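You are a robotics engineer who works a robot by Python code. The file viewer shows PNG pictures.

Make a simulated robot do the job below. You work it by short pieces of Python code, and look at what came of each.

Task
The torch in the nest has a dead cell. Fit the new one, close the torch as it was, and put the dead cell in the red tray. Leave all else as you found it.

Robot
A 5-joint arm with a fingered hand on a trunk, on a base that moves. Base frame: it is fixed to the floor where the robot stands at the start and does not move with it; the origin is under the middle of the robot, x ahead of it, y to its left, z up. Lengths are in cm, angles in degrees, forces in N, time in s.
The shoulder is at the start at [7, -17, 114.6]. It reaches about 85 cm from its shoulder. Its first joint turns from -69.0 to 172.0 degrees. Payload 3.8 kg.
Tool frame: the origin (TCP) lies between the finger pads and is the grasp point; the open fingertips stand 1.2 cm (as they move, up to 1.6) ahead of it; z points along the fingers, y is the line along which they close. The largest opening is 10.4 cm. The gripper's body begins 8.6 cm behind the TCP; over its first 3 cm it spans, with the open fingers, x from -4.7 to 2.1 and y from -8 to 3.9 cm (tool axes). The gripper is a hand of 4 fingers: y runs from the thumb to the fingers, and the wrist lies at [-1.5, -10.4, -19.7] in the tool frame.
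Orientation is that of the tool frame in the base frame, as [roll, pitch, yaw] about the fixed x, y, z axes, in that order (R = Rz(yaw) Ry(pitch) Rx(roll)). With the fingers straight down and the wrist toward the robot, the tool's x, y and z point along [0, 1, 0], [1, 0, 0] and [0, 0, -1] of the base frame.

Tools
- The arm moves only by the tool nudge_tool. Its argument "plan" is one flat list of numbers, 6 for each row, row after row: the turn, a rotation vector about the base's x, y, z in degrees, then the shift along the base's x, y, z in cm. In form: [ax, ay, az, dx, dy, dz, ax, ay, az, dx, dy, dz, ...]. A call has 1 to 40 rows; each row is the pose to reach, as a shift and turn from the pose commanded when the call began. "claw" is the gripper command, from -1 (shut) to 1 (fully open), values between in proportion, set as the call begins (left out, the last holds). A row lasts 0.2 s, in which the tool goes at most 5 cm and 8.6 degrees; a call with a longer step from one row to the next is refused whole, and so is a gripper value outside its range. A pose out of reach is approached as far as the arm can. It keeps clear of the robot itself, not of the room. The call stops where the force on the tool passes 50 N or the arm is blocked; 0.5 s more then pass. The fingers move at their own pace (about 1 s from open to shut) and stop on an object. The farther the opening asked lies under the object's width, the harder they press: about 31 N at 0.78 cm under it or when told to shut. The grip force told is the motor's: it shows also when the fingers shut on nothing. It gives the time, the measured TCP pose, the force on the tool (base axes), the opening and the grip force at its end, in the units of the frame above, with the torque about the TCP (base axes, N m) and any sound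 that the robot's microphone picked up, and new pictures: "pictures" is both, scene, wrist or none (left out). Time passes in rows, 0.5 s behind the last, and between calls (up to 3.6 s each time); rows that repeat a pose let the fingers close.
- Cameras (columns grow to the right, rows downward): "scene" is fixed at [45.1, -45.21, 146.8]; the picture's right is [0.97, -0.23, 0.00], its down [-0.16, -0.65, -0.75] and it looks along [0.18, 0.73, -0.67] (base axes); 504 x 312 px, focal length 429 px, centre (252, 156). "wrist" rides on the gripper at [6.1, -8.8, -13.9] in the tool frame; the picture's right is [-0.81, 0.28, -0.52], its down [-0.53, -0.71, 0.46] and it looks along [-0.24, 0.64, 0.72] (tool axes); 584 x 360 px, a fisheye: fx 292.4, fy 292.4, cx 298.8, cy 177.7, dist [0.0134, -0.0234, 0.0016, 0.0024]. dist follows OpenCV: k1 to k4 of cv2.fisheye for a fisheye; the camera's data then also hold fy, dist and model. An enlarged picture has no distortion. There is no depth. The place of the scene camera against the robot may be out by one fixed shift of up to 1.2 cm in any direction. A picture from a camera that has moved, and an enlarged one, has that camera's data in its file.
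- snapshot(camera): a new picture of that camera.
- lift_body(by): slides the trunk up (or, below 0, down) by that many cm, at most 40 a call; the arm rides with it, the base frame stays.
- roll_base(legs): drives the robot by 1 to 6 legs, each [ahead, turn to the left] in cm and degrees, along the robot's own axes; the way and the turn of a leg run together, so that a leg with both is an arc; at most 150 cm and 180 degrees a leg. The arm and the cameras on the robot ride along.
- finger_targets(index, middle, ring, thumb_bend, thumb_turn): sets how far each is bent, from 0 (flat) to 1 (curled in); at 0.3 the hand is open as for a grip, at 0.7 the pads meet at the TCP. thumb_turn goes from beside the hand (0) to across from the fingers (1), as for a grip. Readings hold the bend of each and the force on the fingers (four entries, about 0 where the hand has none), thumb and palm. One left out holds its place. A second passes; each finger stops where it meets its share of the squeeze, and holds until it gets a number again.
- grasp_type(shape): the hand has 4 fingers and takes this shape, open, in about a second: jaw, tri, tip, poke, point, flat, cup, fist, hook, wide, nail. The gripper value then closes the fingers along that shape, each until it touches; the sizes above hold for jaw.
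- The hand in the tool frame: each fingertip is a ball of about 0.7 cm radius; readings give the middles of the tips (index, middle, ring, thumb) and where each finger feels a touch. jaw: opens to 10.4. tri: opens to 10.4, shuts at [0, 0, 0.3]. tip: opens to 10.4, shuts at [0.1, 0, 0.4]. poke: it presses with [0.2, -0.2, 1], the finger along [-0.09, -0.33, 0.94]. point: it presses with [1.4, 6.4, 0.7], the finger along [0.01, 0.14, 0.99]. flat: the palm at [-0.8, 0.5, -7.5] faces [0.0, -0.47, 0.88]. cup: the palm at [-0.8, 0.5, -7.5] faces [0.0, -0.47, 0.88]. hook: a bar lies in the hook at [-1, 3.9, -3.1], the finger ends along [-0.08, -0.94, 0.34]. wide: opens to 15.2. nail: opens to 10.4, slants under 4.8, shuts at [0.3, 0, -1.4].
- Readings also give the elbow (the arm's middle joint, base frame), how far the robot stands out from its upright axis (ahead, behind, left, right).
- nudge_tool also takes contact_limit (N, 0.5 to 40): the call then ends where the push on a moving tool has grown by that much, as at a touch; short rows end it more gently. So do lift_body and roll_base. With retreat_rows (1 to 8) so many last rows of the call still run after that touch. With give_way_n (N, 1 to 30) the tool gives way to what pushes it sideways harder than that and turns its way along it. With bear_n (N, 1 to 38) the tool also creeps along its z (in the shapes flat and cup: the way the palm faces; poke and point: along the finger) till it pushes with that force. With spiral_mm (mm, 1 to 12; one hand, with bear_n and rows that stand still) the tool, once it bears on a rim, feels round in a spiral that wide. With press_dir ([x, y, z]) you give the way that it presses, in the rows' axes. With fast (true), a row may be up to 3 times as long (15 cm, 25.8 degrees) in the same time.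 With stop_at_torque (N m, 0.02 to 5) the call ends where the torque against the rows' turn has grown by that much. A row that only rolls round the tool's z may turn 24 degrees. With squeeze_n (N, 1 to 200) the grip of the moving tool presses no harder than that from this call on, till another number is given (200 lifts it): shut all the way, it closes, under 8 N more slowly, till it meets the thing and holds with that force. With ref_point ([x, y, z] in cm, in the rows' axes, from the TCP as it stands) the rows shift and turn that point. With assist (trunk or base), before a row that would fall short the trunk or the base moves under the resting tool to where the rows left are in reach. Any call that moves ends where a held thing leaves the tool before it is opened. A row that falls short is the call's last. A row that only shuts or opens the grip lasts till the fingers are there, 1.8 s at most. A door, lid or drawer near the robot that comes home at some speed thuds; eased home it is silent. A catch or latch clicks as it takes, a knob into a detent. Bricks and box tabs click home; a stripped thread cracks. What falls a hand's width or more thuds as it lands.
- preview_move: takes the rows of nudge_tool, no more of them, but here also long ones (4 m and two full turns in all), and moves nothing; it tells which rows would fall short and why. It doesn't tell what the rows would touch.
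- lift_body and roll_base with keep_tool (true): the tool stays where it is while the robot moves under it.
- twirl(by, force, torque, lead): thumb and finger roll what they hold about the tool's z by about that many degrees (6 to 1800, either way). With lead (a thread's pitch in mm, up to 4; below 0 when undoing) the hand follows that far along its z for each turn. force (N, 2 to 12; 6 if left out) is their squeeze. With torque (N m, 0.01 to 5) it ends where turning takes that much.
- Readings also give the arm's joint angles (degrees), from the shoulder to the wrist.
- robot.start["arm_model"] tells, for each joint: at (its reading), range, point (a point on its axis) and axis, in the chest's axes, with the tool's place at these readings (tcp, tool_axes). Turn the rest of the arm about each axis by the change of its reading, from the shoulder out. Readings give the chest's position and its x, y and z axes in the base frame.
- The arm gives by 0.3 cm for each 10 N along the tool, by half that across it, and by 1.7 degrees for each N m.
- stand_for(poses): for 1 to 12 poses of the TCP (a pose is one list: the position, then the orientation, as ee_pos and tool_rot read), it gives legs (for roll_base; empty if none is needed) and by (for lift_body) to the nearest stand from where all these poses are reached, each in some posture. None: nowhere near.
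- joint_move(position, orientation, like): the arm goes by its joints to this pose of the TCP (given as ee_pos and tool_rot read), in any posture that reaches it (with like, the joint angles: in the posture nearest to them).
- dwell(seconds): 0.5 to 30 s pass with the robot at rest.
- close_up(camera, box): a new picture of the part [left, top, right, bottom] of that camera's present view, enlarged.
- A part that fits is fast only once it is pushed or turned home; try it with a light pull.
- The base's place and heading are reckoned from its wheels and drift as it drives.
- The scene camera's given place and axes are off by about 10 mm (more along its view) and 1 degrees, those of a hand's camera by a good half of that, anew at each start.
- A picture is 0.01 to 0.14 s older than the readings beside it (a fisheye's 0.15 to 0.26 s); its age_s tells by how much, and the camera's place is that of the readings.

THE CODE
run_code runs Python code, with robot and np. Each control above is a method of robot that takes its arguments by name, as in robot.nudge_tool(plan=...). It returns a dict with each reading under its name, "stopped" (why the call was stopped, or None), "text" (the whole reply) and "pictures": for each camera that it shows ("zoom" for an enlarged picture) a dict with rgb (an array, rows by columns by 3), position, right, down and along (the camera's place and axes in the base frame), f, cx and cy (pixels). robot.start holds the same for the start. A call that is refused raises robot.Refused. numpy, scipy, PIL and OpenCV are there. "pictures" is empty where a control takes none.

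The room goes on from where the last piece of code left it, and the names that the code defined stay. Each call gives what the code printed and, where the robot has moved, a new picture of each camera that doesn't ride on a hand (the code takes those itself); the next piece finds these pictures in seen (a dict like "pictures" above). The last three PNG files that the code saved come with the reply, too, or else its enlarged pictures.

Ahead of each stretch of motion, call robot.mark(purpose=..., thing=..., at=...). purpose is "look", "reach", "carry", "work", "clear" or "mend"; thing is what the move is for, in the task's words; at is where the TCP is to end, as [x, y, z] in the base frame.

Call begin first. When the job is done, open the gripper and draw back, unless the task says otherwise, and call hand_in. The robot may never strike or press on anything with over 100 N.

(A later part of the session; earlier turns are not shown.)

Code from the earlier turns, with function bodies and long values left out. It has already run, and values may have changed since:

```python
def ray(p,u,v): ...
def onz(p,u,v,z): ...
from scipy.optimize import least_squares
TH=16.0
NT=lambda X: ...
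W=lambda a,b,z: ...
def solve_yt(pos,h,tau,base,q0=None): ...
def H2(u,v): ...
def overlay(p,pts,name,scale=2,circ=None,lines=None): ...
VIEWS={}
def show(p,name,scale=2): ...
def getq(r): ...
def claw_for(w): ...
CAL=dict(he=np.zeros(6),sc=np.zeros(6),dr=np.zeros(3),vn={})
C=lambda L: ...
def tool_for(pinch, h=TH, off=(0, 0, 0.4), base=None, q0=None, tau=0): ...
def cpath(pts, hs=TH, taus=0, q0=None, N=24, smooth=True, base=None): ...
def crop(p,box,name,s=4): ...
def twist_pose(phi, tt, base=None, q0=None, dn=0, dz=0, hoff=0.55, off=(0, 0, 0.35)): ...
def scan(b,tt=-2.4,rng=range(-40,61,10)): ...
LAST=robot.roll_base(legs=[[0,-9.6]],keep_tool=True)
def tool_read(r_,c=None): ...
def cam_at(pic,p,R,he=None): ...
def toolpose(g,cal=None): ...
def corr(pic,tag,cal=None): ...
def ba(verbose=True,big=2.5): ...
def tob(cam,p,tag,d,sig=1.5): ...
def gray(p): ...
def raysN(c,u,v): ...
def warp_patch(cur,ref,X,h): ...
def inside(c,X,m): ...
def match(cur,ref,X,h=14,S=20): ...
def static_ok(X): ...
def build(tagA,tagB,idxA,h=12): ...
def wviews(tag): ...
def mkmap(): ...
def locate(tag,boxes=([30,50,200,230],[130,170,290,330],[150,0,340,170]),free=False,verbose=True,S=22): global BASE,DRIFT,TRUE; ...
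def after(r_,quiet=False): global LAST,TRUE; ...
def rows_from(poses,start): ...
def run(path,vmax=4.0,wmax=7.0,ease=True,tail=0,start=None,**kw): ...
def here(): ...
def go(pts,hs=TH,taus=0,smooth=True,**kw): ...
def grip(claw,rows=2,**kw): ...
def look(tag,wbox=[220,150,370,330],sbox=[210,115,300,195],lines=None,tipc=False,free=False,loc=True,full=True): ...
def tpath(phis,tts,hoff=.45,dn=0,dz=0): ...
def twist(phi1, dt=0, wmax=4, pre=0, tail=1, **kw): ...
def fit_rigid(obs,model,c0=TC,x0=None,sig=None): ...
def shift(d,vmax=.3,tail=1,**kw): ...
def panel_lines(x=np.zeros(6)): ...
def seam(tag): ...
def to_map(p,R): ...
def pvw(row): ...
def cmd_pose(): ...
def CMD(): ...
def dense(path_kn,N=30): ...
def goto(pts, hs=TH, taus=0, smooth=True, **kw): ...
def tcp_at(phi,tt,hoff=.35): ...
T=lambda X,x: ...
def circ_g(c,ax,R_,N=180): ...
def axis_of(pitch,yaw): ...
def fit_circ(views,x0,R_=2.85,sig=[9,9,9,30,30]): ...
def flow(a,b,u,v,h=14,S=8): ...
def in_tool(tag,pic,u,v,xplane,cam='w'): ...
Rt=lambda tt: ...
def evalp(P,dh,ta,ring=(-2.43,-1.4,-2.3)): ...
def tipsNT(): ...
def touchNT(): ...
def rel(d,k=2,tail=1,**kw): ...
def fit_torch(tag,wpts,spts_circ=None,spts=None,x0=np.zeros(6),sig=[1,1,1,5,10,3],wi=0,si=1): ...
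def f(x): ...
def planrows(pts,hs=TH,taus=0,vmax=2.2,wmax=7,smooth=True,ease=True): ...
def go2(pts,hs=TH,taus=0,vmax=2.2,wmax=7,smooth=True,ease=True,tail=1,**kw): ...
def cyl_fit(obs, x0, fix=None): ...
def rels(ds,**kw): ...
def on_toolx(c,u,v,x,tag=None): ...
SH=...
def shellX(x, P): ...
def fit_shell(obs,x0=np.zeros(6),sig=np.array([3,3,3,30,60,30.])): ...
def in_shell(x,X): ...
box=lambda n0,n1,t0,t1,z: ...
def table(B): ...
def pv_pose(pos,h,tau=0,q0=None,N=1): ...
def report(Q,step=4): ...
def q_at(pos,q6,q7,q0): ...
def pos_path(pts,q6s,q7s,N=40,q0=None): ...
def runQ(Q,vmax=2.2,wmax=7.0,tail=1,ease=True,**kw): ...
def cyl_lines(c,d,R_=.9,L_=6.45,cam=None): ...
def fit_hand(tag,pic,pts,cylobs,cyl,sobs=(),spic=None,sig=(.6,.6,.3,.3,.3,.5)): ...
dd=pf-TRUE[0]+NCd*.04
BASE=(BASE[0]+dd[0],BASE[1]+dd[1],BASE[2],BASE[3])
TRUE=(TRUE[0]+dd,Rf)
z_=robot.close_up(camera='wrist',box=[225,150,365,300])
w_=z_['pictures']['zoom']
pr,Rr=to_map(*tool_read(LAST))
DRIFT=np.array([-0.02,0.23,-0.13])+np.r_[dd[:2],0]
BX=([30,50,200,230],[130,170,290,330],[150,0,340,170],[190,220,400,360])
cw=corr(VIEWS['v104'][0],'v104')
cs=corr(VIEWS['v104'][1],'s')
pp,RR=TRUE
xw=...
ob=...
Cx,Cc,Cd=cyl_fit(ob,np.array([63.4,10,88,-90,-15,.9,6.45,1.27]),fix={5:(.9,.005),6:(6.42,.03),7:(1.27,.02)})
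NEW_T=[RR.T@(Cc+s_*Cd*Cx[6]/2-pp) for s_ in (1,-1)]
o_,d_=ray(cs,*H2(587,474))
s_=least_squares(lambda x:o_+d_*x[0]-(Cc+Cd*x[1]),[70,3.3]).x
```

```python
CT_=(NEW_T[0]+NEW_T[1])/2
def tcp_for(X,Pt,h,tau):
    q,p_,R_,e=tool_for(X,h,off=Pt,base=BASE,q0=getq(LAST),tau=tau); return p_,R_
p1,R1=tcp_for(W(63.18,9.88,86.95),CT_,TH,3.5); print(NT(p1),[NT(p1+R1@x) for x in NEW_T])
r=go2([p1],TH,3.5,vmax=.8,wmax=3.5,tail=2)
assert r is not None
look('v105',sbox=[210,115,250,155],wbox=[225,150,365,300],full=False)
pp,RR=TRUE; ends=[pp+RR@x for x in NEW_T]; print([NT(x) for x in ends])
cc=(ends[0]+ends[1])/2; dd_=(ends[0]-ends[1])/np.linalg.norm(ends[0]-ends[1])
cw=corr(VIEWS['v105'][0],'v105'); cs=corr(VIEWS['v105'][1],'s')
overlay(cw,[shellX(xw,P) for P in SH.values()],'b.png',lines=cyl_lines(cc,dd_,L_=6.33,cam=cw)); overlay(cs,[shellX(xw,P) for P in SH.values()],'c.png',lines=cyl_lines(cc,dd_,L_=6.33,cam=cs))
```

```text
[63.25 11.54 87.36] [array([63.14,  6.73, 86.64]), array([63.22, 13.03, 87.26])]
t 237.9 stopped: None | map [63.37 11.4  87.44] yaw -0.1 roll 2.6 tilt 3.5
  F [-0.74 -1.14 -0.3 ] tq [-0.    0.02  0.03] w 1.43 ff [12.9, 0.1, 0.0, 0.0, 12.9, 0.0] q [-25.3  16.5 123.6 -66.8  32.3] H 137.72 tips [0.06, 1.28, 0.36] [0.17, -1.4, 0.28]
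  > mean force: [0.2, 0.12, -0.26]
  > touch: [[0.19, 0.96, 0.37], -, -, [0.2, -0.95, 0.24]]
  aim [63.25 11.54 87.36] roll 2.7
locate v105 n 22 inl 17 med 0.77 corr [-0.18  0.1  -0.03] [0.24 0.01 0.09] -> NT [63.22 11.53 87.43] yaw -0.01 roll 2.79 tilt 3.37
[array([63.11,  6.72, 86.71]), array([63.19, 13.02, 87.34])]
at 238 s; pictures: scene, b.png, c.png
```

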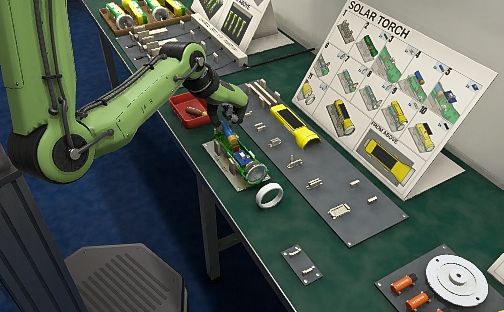

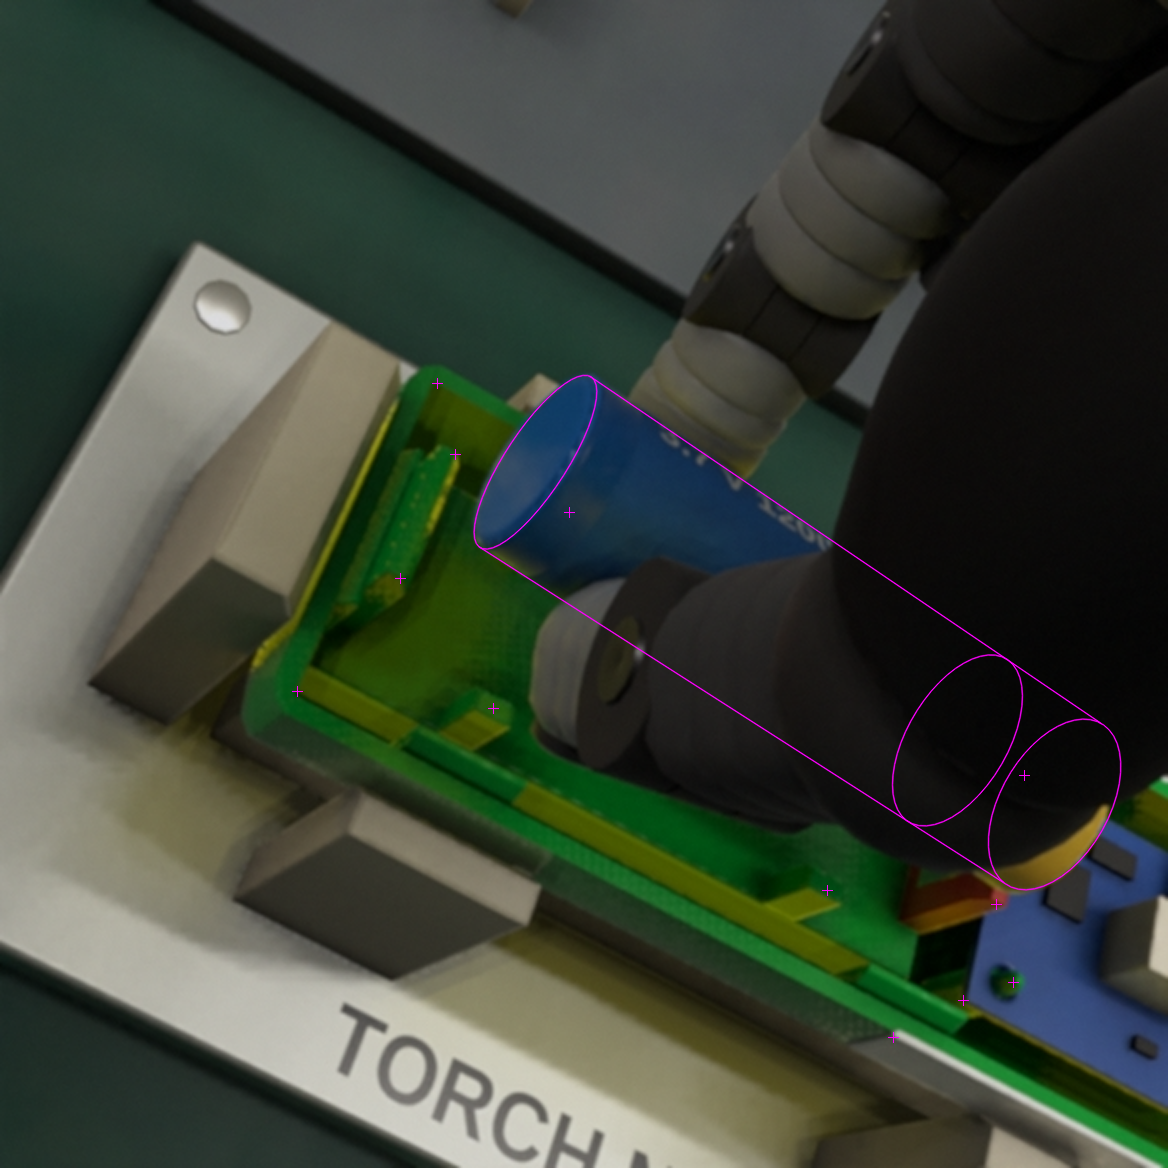

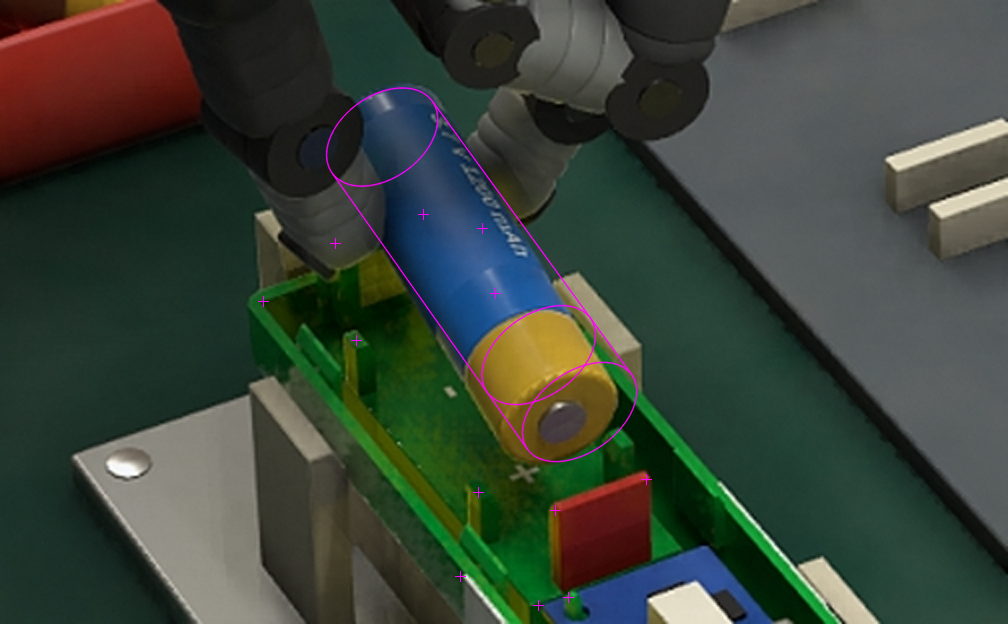

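```python
c4=corr(VIEWS['v104'][1],'s'); c5=corr(VIEWS['v105'][1],'s')
for nm,a,b,x in [('thumb',(310,217),(318,150),-.9),('ringDIP',(463,142),(493,50),-3.3),('ringPIP',(640,167),(660,98),-3.35),('nub',(586,474),(562,423),-5.0)]:
    print(nm,on_toolx(c4,*a,x,'v104').round(2),on_toolx(c5,*b,x,'v105').round(2))
w_=robot.close_up(camera='wrist',box=[325,230,385,290])['pictures']['zoom']; show(w_,'a.png')
s_=robot.close_up(camera='scene',box=[215,118,247,150])['pictures']['zoom']; show(s_,'b.png'); print(s_['age_s'],w_['age_s'])
locate2('v105b',sg=(.3,.3,.3,1,1,1),boxes=BX); print(LAST['text'])
```

```text
thumb [-0.9  -2.26 -2.01] [-0.9  -2.29 -2.02]
ringDIP [-3.3  -1.03 -5.08] [-3.3  -0.92 -5.05]
ringPIP [-3.35  1.64 -3.35] [-3.35  1.74 -3.43]
nub [-5.   -0.1   0.46] [-5.   -0.43  0.46]
0.059 0.217
locate v105b n 46 inl 37 med 0.59 corr [-0.17  0.11  0.  ] [0.21 0.11 0.1 ] -> NT [63.23 11.54 87.46] yaw 0.00 roll 2.78 tilt 3.47
t: 237.9
ee_pos: [57.68, 28.6, 87.52]
tool_rot: [-176.5, -2.5, 106.1]
wrist_force: [-0.4, -1.3, -0.3]
mean force: [0.2, 0.12, -0.26]
torque: [-0.01, 0.02, 0.03]
grip_width: 1.43
grip_force: 13.0
shape: tip
bend: [0.65, 1.0, 1.0, 0.66, 1.0]
finger forces: [12.9, 0.1, 0.0, 0.0, 12.9, 0.0]
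fingertips: [[0.06, 1.28, 0.36], [-0.77, -0.17, -5.87], [-2.54, -0.51, -6.5], [0.17, -1.4, 0.28]]
touch: [[0.19, 0.96, 0.37], -, -, [0.2, -0.95, 0.24]]
joint angles: [-25.3, 16.5, 0.0, 123.6, 0.0, -66.8, 32.3]
elbow: [28.73, 4.35, 106.95]
joints allow a turn about the tool's z of: [0.0, 0.0]
trunk travel left (down, up): [-83.1, 10.9]
robot x, y, heading: [16.58, 27.84, 36.2]
stands out: [38.1, 27.2, 30.9, 32.7]
chest position: [16.67, 27.97, 137.72]
chest axes: [[0.8071, 0.5904, -0.0001], [-0.5904, 0.8071, 0.0001], [0.0002, 0.0, 1.0]]
at 238 s; pictures: a.png, b.png
```

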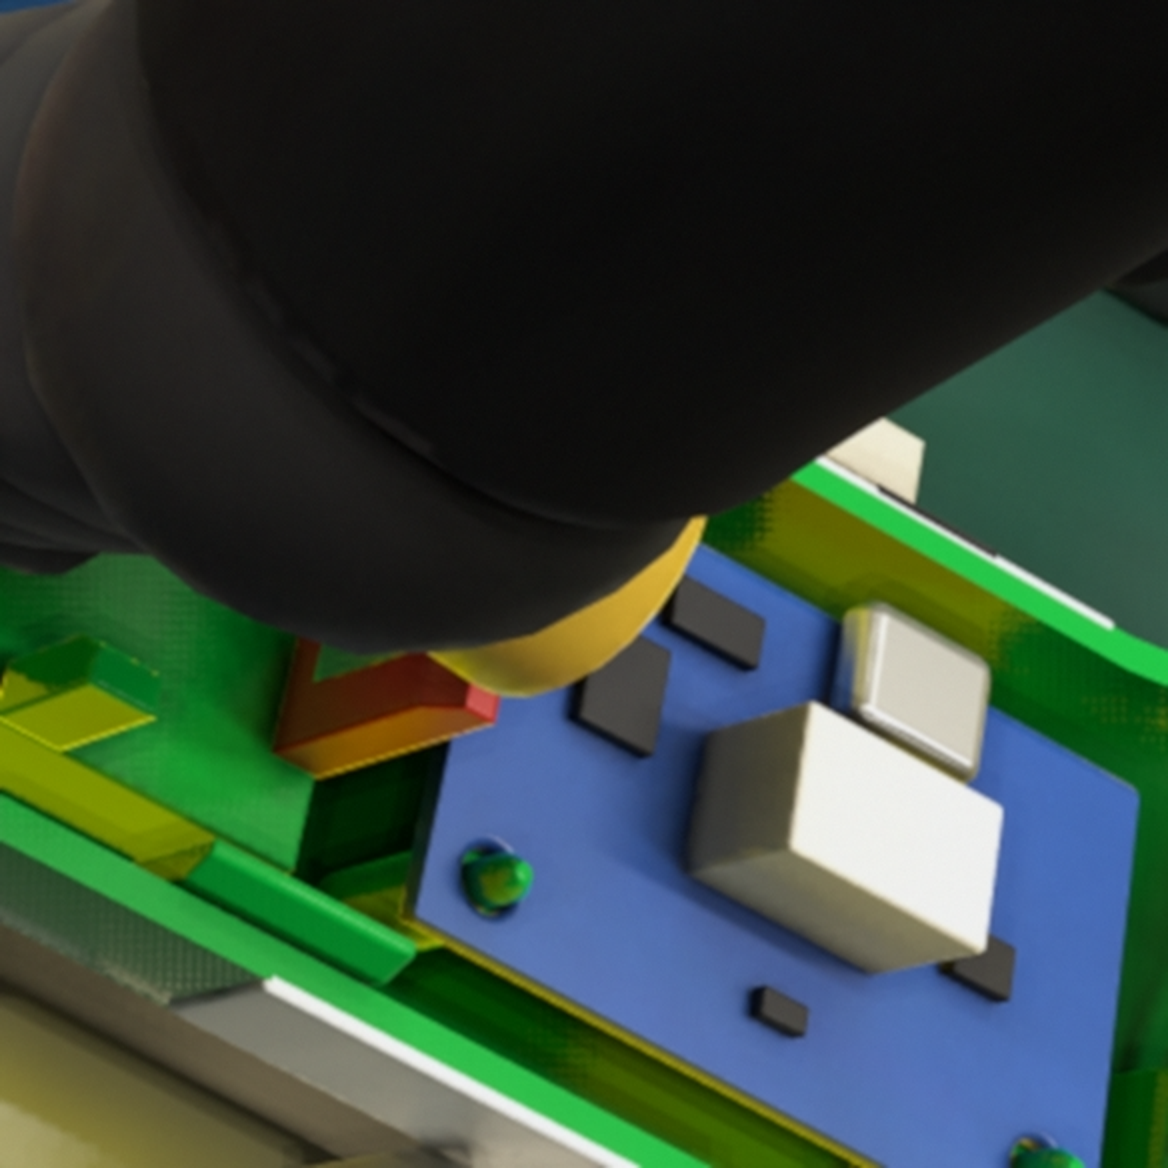

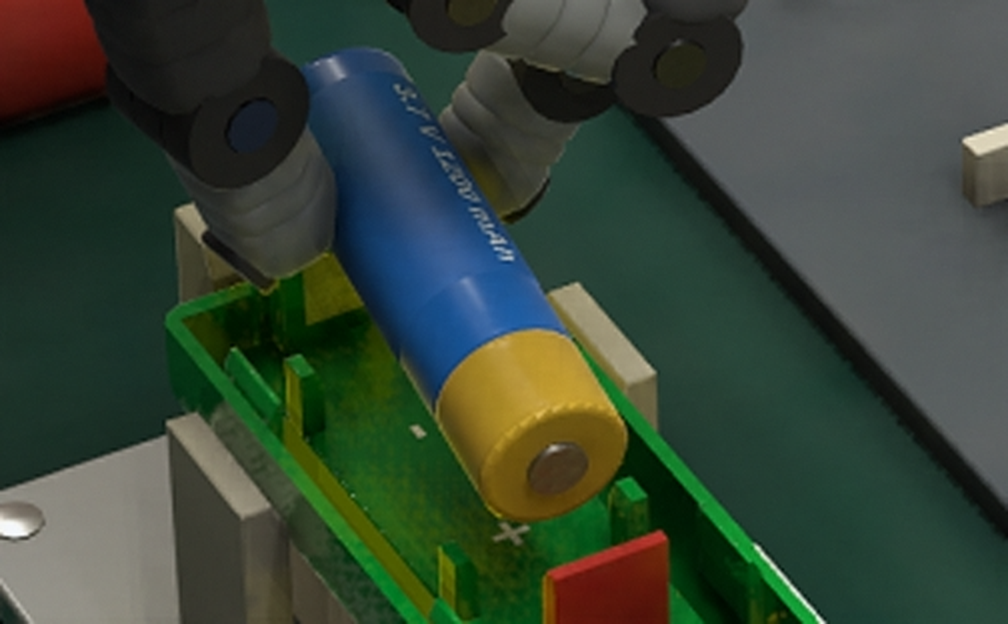

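```python
r=after(robot.dwell(seconds=.5)); print(LAST['fingertips'])
look('v106',sbox=[215,118,247,150],wbox=[225,150,365,300],full=False)
pp,RR=TRUE; ends=[pp+RR@x for x in NEW_T]
cc=(ends[0]+ends[1])/2; dd_=(ends[0]-ends[1])/np.linalg.norm(ends[0]-ends[1])
cw=corr(VIEWS['v106'][0],'v106'); cs=corr(VIEWS['v106'][1],'s')
overlay(cw,[],'b.png',lines=cyl_lines(cc,dd_,L_=6.33,cam=cw)); overlay(cs,[],'c.png',lines=cyl_lines(cc,dd_,L_=6.33,cam=cs))
```

```text
t 238.4 stopped: None | map [63.38 11.41 87.46] yaw -0.2 roll 2.6 tilt 3.3
  F [ 0.8  -0.12 -1.4 ] tq [ 0.01 -0.    0.01] w 1.39 ff [12.6, 0.1, 0.0, 0.0, 12.5, 0.0] q [-25.3  16.5 123.6 -66.7  32.3] H 137.72 tips [0.1, 1.33, 0.28] [0.17, -1.4, 0.28]
  > mean force: [-0.22, -0.38, -0.27]
  > touch: [[0.15, 0.9, 0.35], -, -, [0.23, -0.87, 0.29]]
[[0.1, 1.33, 0.28], [-0.77, -0.17, -5.87], [-2.54, -0.51, -6.5], [0.17, -1.4, 0.28]]
locate v106 n 23 inl 17 med 0.80 corr [-0.16  0.12 -0.03] [0.04 0.03 0.12] -> NT [63.26 11.56 87.44] yaw -0.03 roll 2.66 tilt 3.33
at 238 s; pictures: scene, b.png, c.png
```

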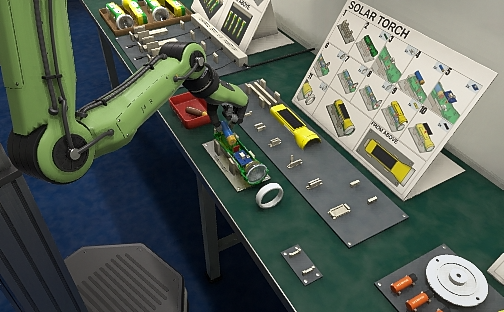

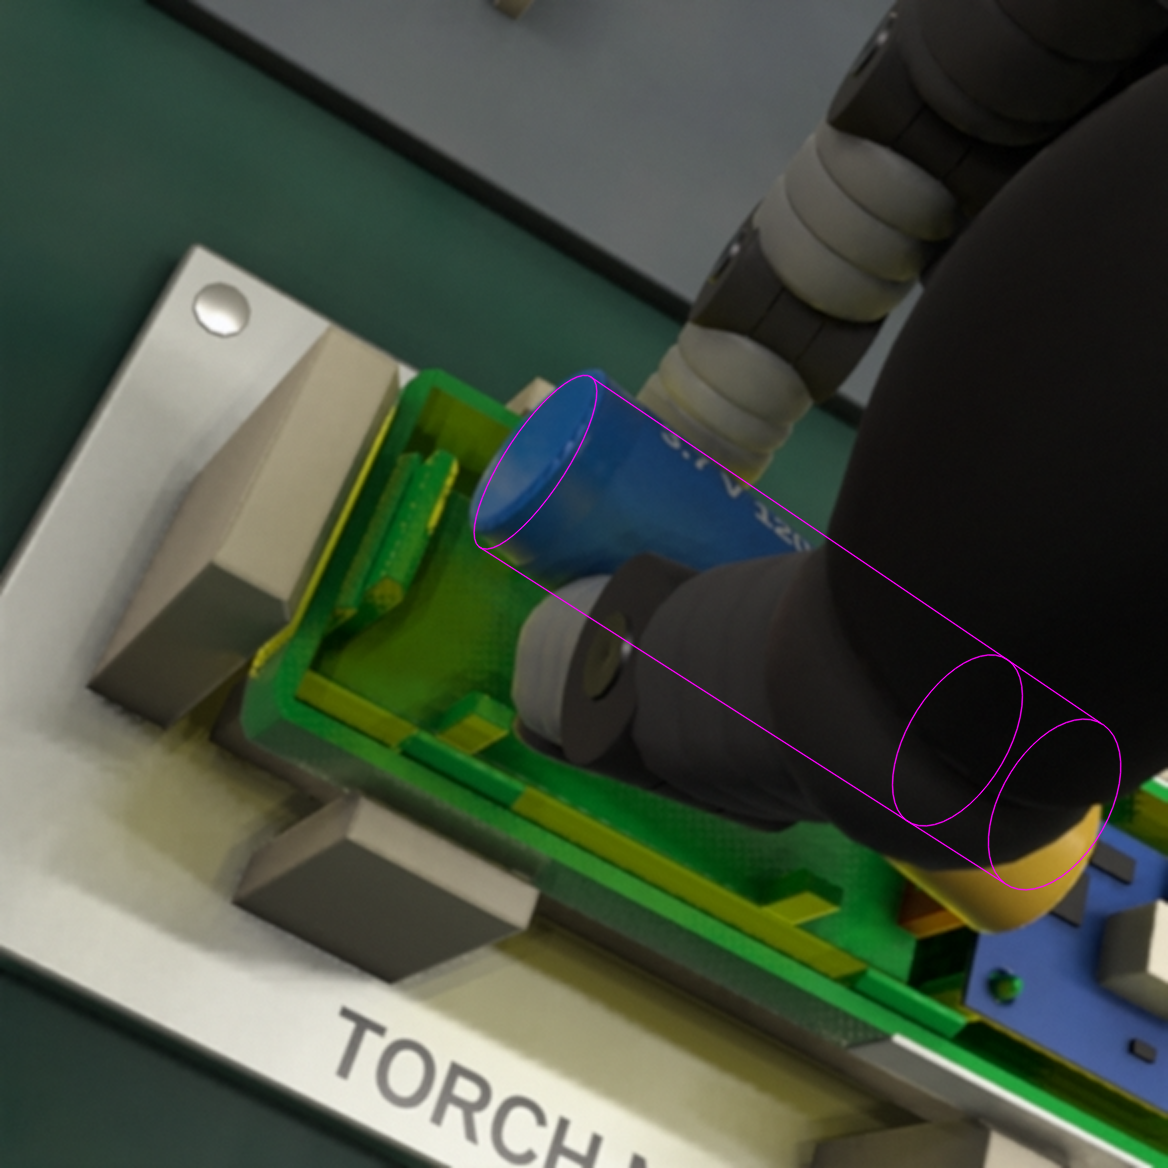

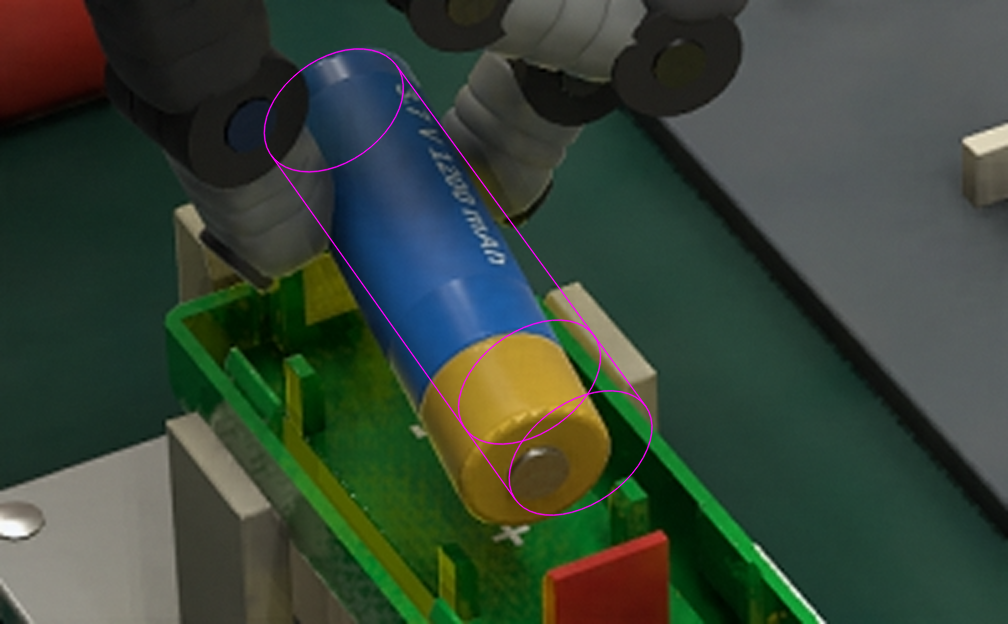

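```python
r=rels([(0,0,0)]*3,squeeze_n=8); print(LAST['fingertips'])
look('v107',sbox=[215,118,247,150],wbox=[225,150,365,300],full=False)
pp,RR=TRUE; ends=[pp+RR@x for x in NEW_T]
cc=(ends[0]+ends[1])/2; dd_=(ends[0]-ends[1])/np.linalg.norm(ends[0]-ends[1])
cw=corr(VIEWS['v107'][0],'v107'); cs=corr(VIEWS['v107'][1],'s')
overlay(cw,[],'b.png',lines=cyl_lines(cc,dd_,L_=6.33,cam=cw)); overlay(cs,[],'c.png',lines=cyl_lines(cc,dd_,L_=6.33,cam=cs))
```

```text
t 239.5 stopped: None | map [63.38 11.4  87.45] yaw -0.2 roll 2.6 tilt 3.3
  F [1.32 0.25 0.4 ] tq [ 0.02 -0.02 -0.01] w 1.39 ff [7.8, 0.1, 0.0, 0.1, 7.7, 0.0] q [-25.3  16.5 123.6 -66.7  32.3] H 137.72 tips [0.05, 1.42, 0.46] [-0.03, -1.42, 0.24]
  > mean force: [0.02, 0.14, -0.26]
  > touch: [[0.09, 0.94, 0.41], -, -, [-0.01, -0.93, 0.3]]
[[0.05, 1.42, 0.46], [-0.77, -0.17, -5.87], [-2.54, -0.51, -6.5], [-0.03, -1.42, 0.24]]
locate v107 n 23 inl 17 med 0.78 corr [-0.15  0.13 -0.04] [0.03 0.04 0.11] -> NT [63.25 11.56 87.43] yaw -0.03 roll 2.65 tilt 3.34
at 239 s; pictures: scene, b.png, c.png
```

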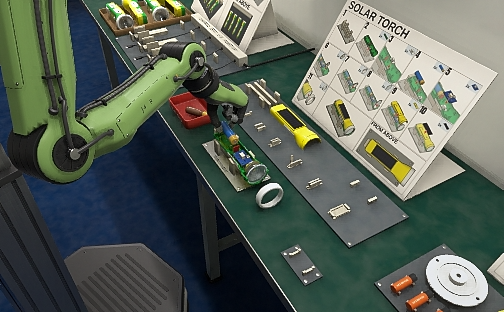

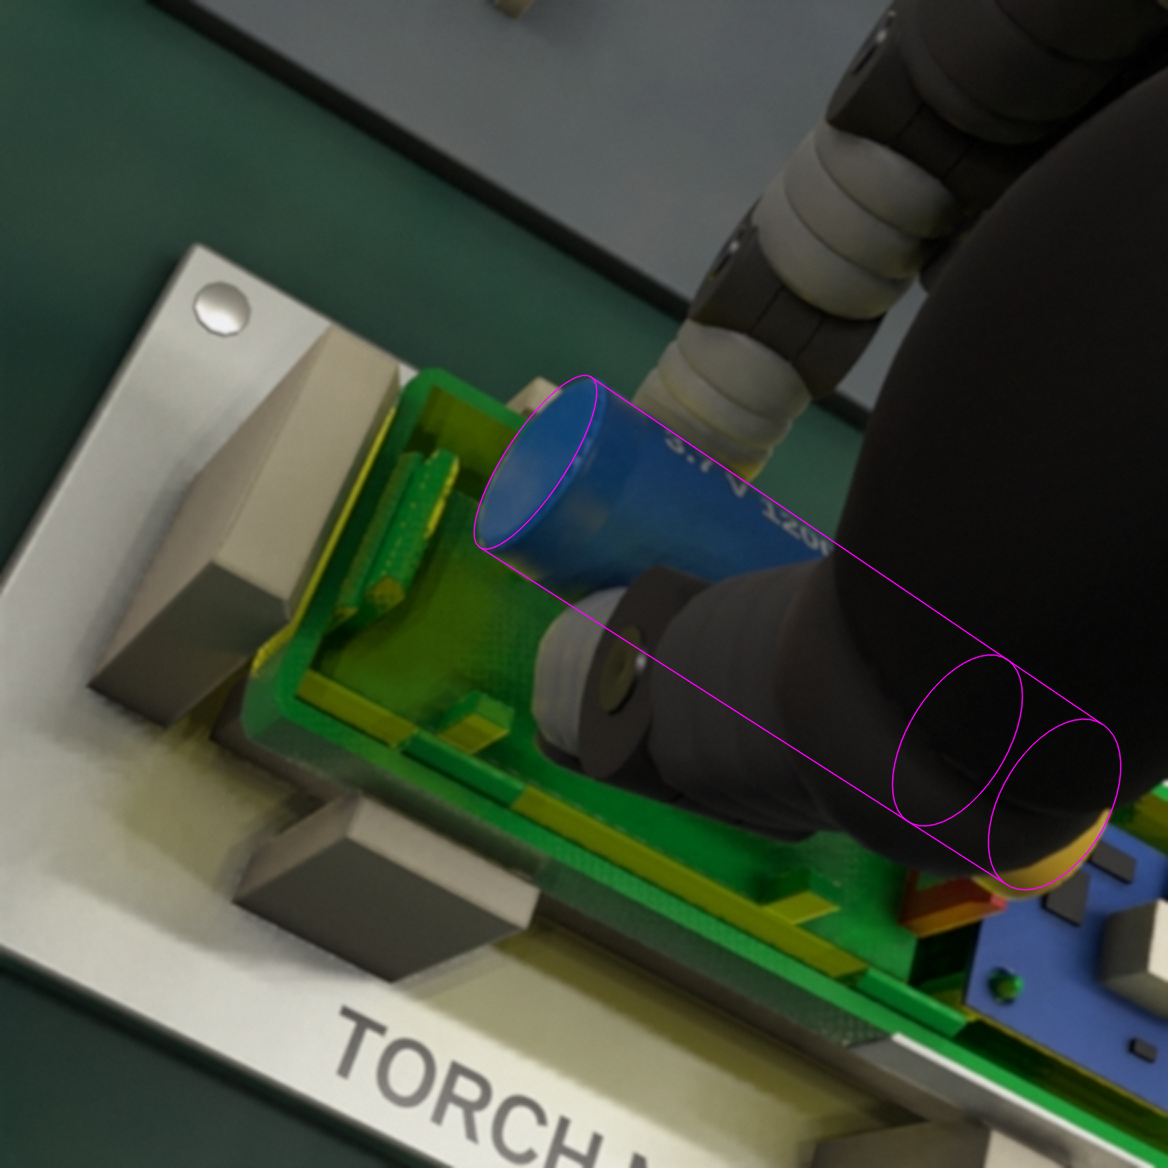

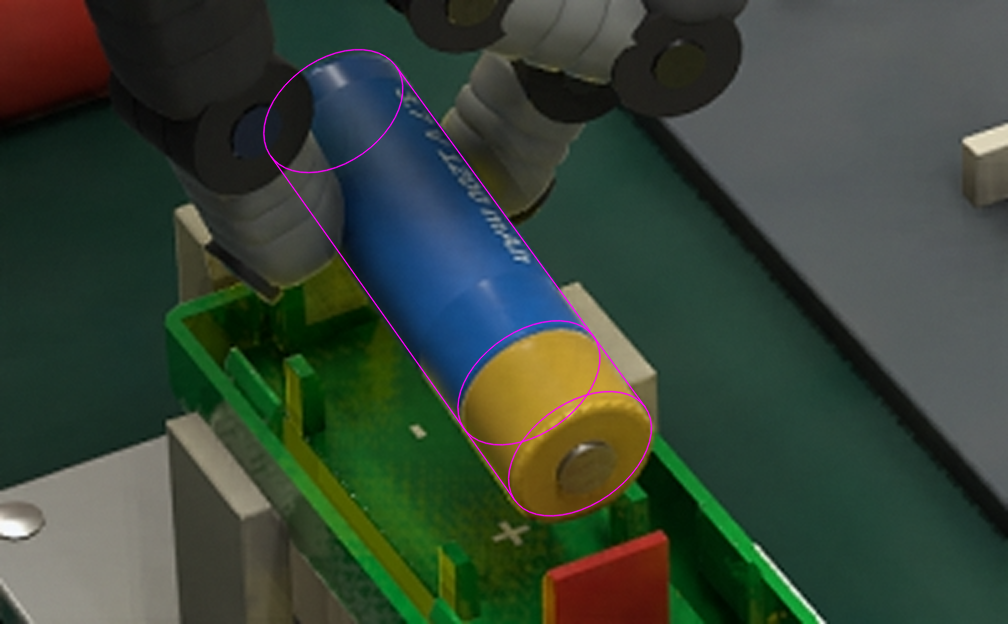

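```python
r=rel(np.array([0,0,-1.7]),k=7,tail=1,contact_limit=2.5); touchNT()
look('v108',sbox=[212,122,252,162],wbox=[225,150,365,300],full=False)
pp,RR=TRUE; print([NT(pp+RR@x) for x in NEW_T])
```

```text
t 241.6 stopped: stopped in row 8: the force on the tool changed by as much as was asked; the commanded pose now lies on the row's line, as far along as the tool got | map [63.3  11.31 85.99] yaw -0.0 roll 2.8 tilt 3.5
  F [ 0.48 -0.87  1.5 ] tq [0.01 0.01 0.01] w 1.38 ff [8.1, 0.0, 0.0, 0.0, 6.4, 0.1] q [-25.5  16.1 120.7 -63.7  32. ] H 137.72 tips [0.09, 1.27, 0.25] [0.0, -1.3, 0.23]
  > touch: [[0.09, 0.92, 0.34], -, -, [0.05, -0.89, 0.28]]
  > stopped in row 8: the force on the tool changed by as much as was asked; the commanded pose now lies on the row's line, as far along as the tool got
touch index [64.2  11.42 85.6 ] r 1.20 ang 53.4
touch thumb [62.4  11.37 85.76] r 1.22 ang -43.5
locate v108 n 21 inl 15 med 0.86 corr [-0.06  0.12  0.01] [0.06 0.02 0.13] -> NT [63.25 11.44 85.97] yaw 0.12 roll 2.84 tilt 3.50
[array([63.15,  6.63, 85.25]), array([63.22, 12.92, 85.88])]
at 242 s; pictures: scene, b.png, c.png
```

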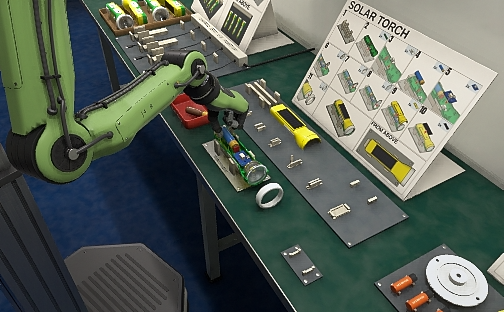

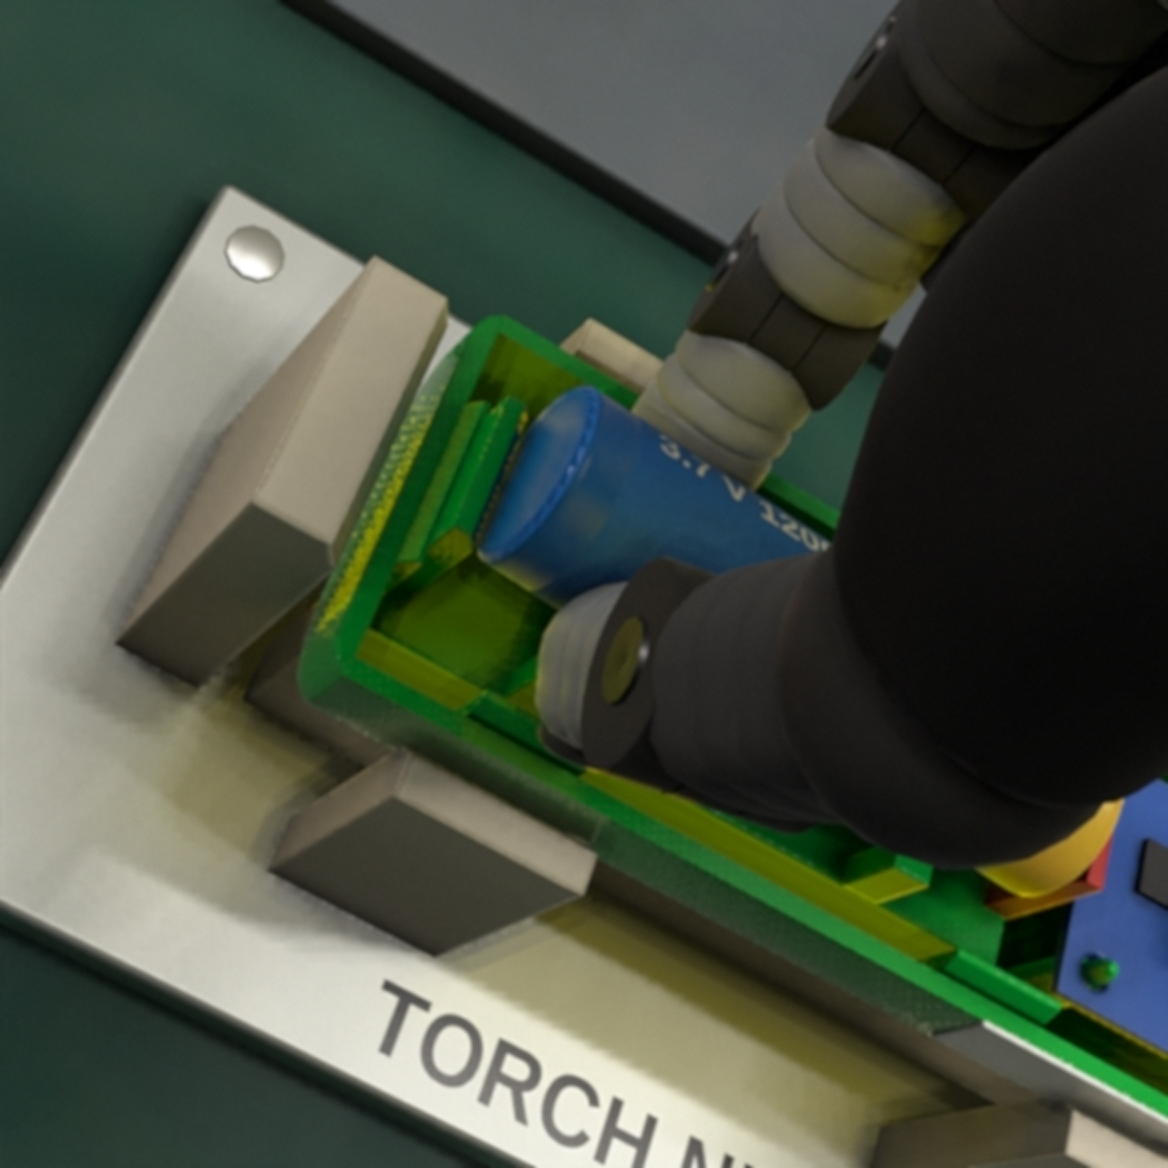

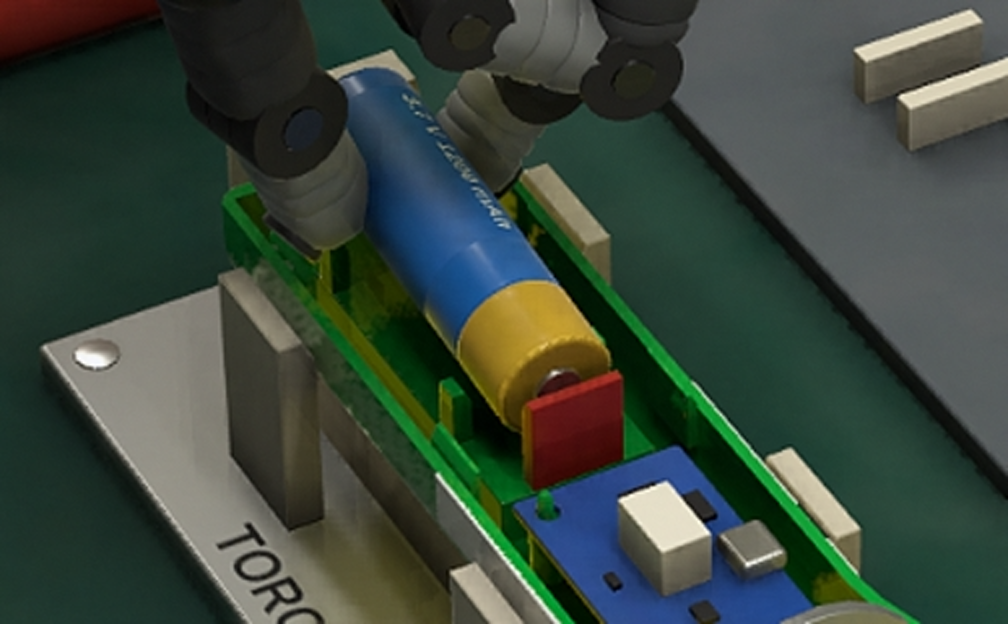

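```python
r=rels([(0,0,0),(0,0,0),(0,0,0)],claw=claw_for(2.1))
look('v109',sbox=[212,122,252,162],wbox=[225,150,365,300],full=False)
```

```text
t 242.9 stopped: None | map [63.29 11.3  85.98] yaw 0.0 roll 2.8 tilt 3.6
  F [-0.15  0.56 -0.7 ] tq [-0.02 -0.01  0.01] w 2.16 ff [0.2, 0.1, 0.0, 0.1, 0.1, 0.0] q [-25.5  16.1 120.7 -63.7  31.9] H 137.72 tips [0.09, 1.63, 0.29] [0.0, -1.79, 0.31]
  > mean force: [0.06, 0.08, 0.42]
locate v109 n 21 inl 15 med 0.69 corr [-0.1   0.12  0.01] [0.07 0.02 0.07] -> NT [63.21 11.43 85.96] yaw 0.12 roll 2.82 tilt 3.55
at 243 s; pictures: scene, b.png, c.png
```

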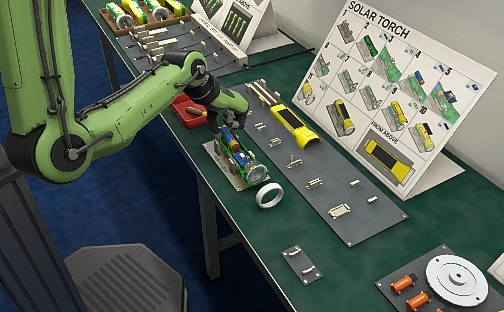

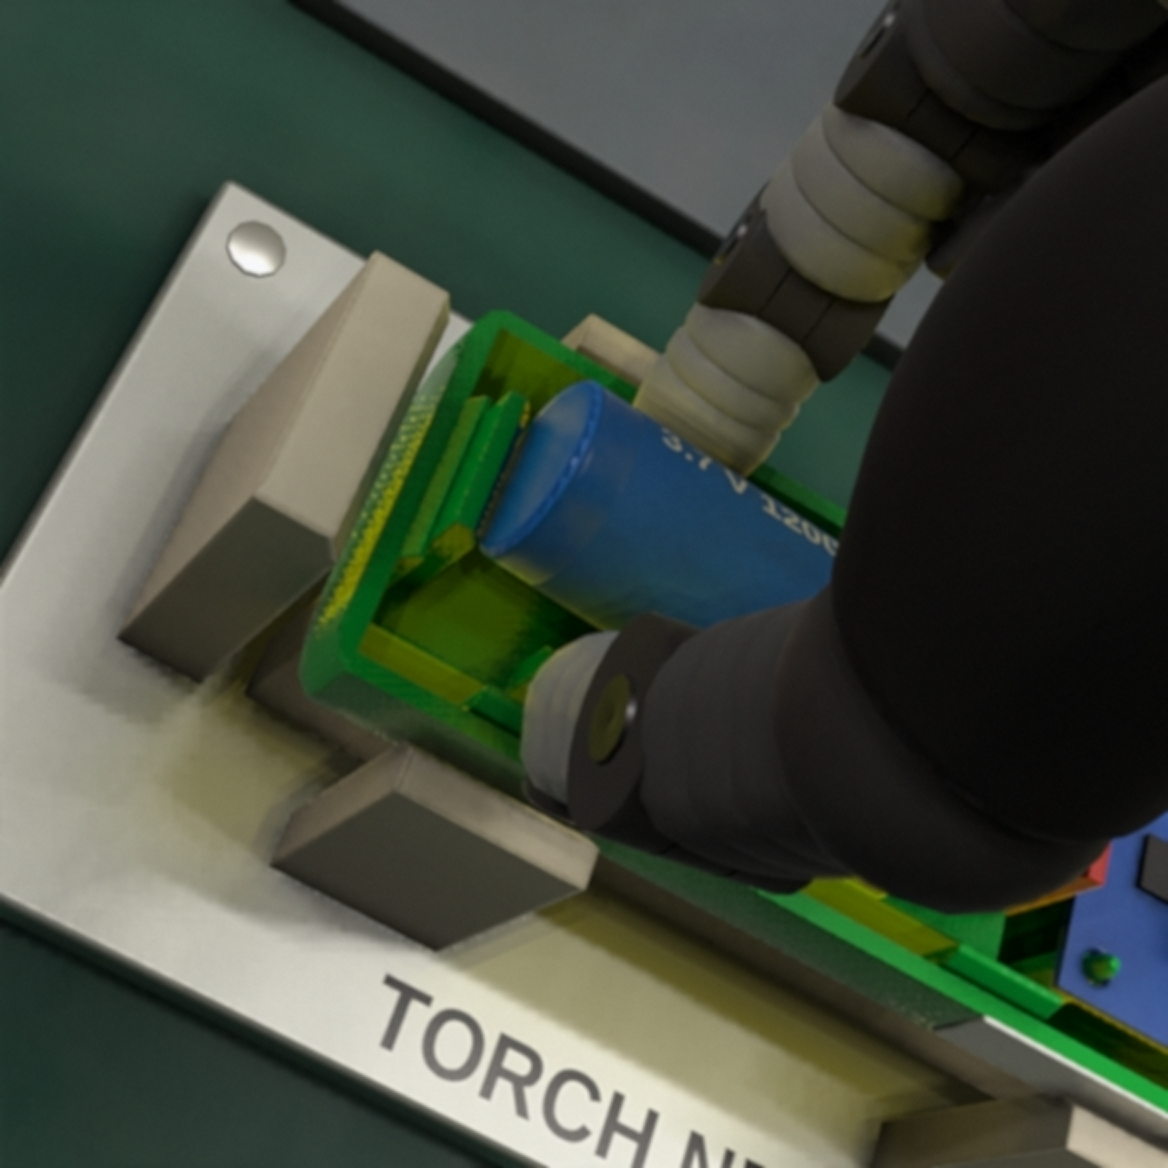

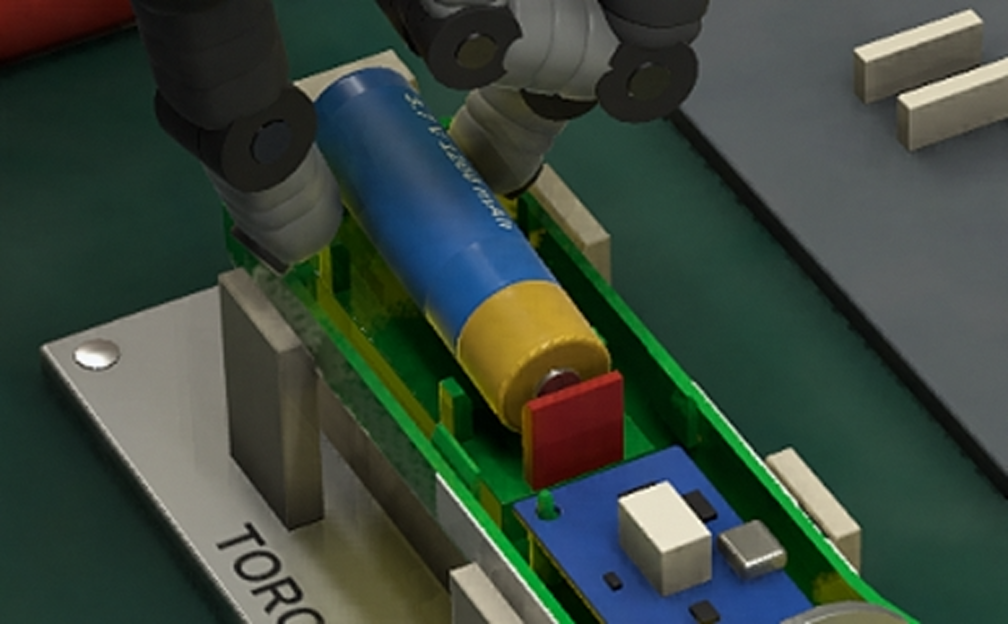

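```python
robot.mark(purpose='work',thing='new cell',at=[float(x) for x in W(63.2,10.2,86.3)])
r=go2([W(63.22,11.2,87.0),W(63.22,10.3,87.85)],TH,[2.5,1.5],vmax=.9,tail=0)
assert r is not None
r=rels([(0,0,0),(0,0,-.1),(0,0,-.3),(0,0,-.55),(0,0,-.8),(0,0,-1.05),(0,0,-1.3),(0,0,-1.5),(0,0,-1.7),(0,0,-1.9),(0,0,-2.1)],claw=-1,squeeze_n=8,contact_limit=14); touchNT(); print(LAST['fingertips'])
look('v110',sbox=[212,122,252,162],wbox=[225,150,365,300],full=False)
```

```text
t 244.4 stopped: None | map [63.39 10.15 87.9 ] yaw -0.2 roll 2.6 tilt 1.5
  F [ 0.19 -0.06 -0.8 ] tq [-0.01 -0.02  0.05] w 2.22 ff [0.0, 0.0, 0.0, 0.0, 0.1, 0.0] q [-27.6  19.7 124.5 -63.9  35.3] H 137.72 tips [0.17, 1.64, 0.4] [0.0, -1.79, 0.31]
  aim [63.22 10.3  87.85] roll 2.8
t 248.2 stopped: stopped in row 11: the force on the tool changed by as much as was asked; the commanded pose now lies on the row's line, as far along as the tool got | map [63.39 10.38 86.64] yaw 0.1 roll 3.3 tilt 1.2
  F [-0.47 -0.18  2.  ] tq [0.01 0.04 0.01] w 0.0 ff [0.2, 0.1, 0.0, 0.1, 0.1, 0.1] q [-27.6  18.9 121.7 -60.4  34.7] H 137.76 tips [0.07, 0.54, 0.46] [-0.07, -0.38, 0.3]
  > heard: snap
  > stopped in row 11: the force on the tool changed by as much as was asked; the commanded pose now lies on the row's line, as far along as the tool got
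[[0.07, 0.54, 0.46], [-0.79, -0.28, -5.49], [-2.49, -0.56, -6.31], [-0.07, -0.38, 0.3]]
locate v110 n 26 inl 22 med 0.53 corr [-0.03  0.09 -0.08] [0.02 0.05 0.11] -> NT [63.38 10.43 86.54] yaw 0.28 roll 3.27 tilt 1.16
at 248 s; pictures: scene, b.png, c.png
```

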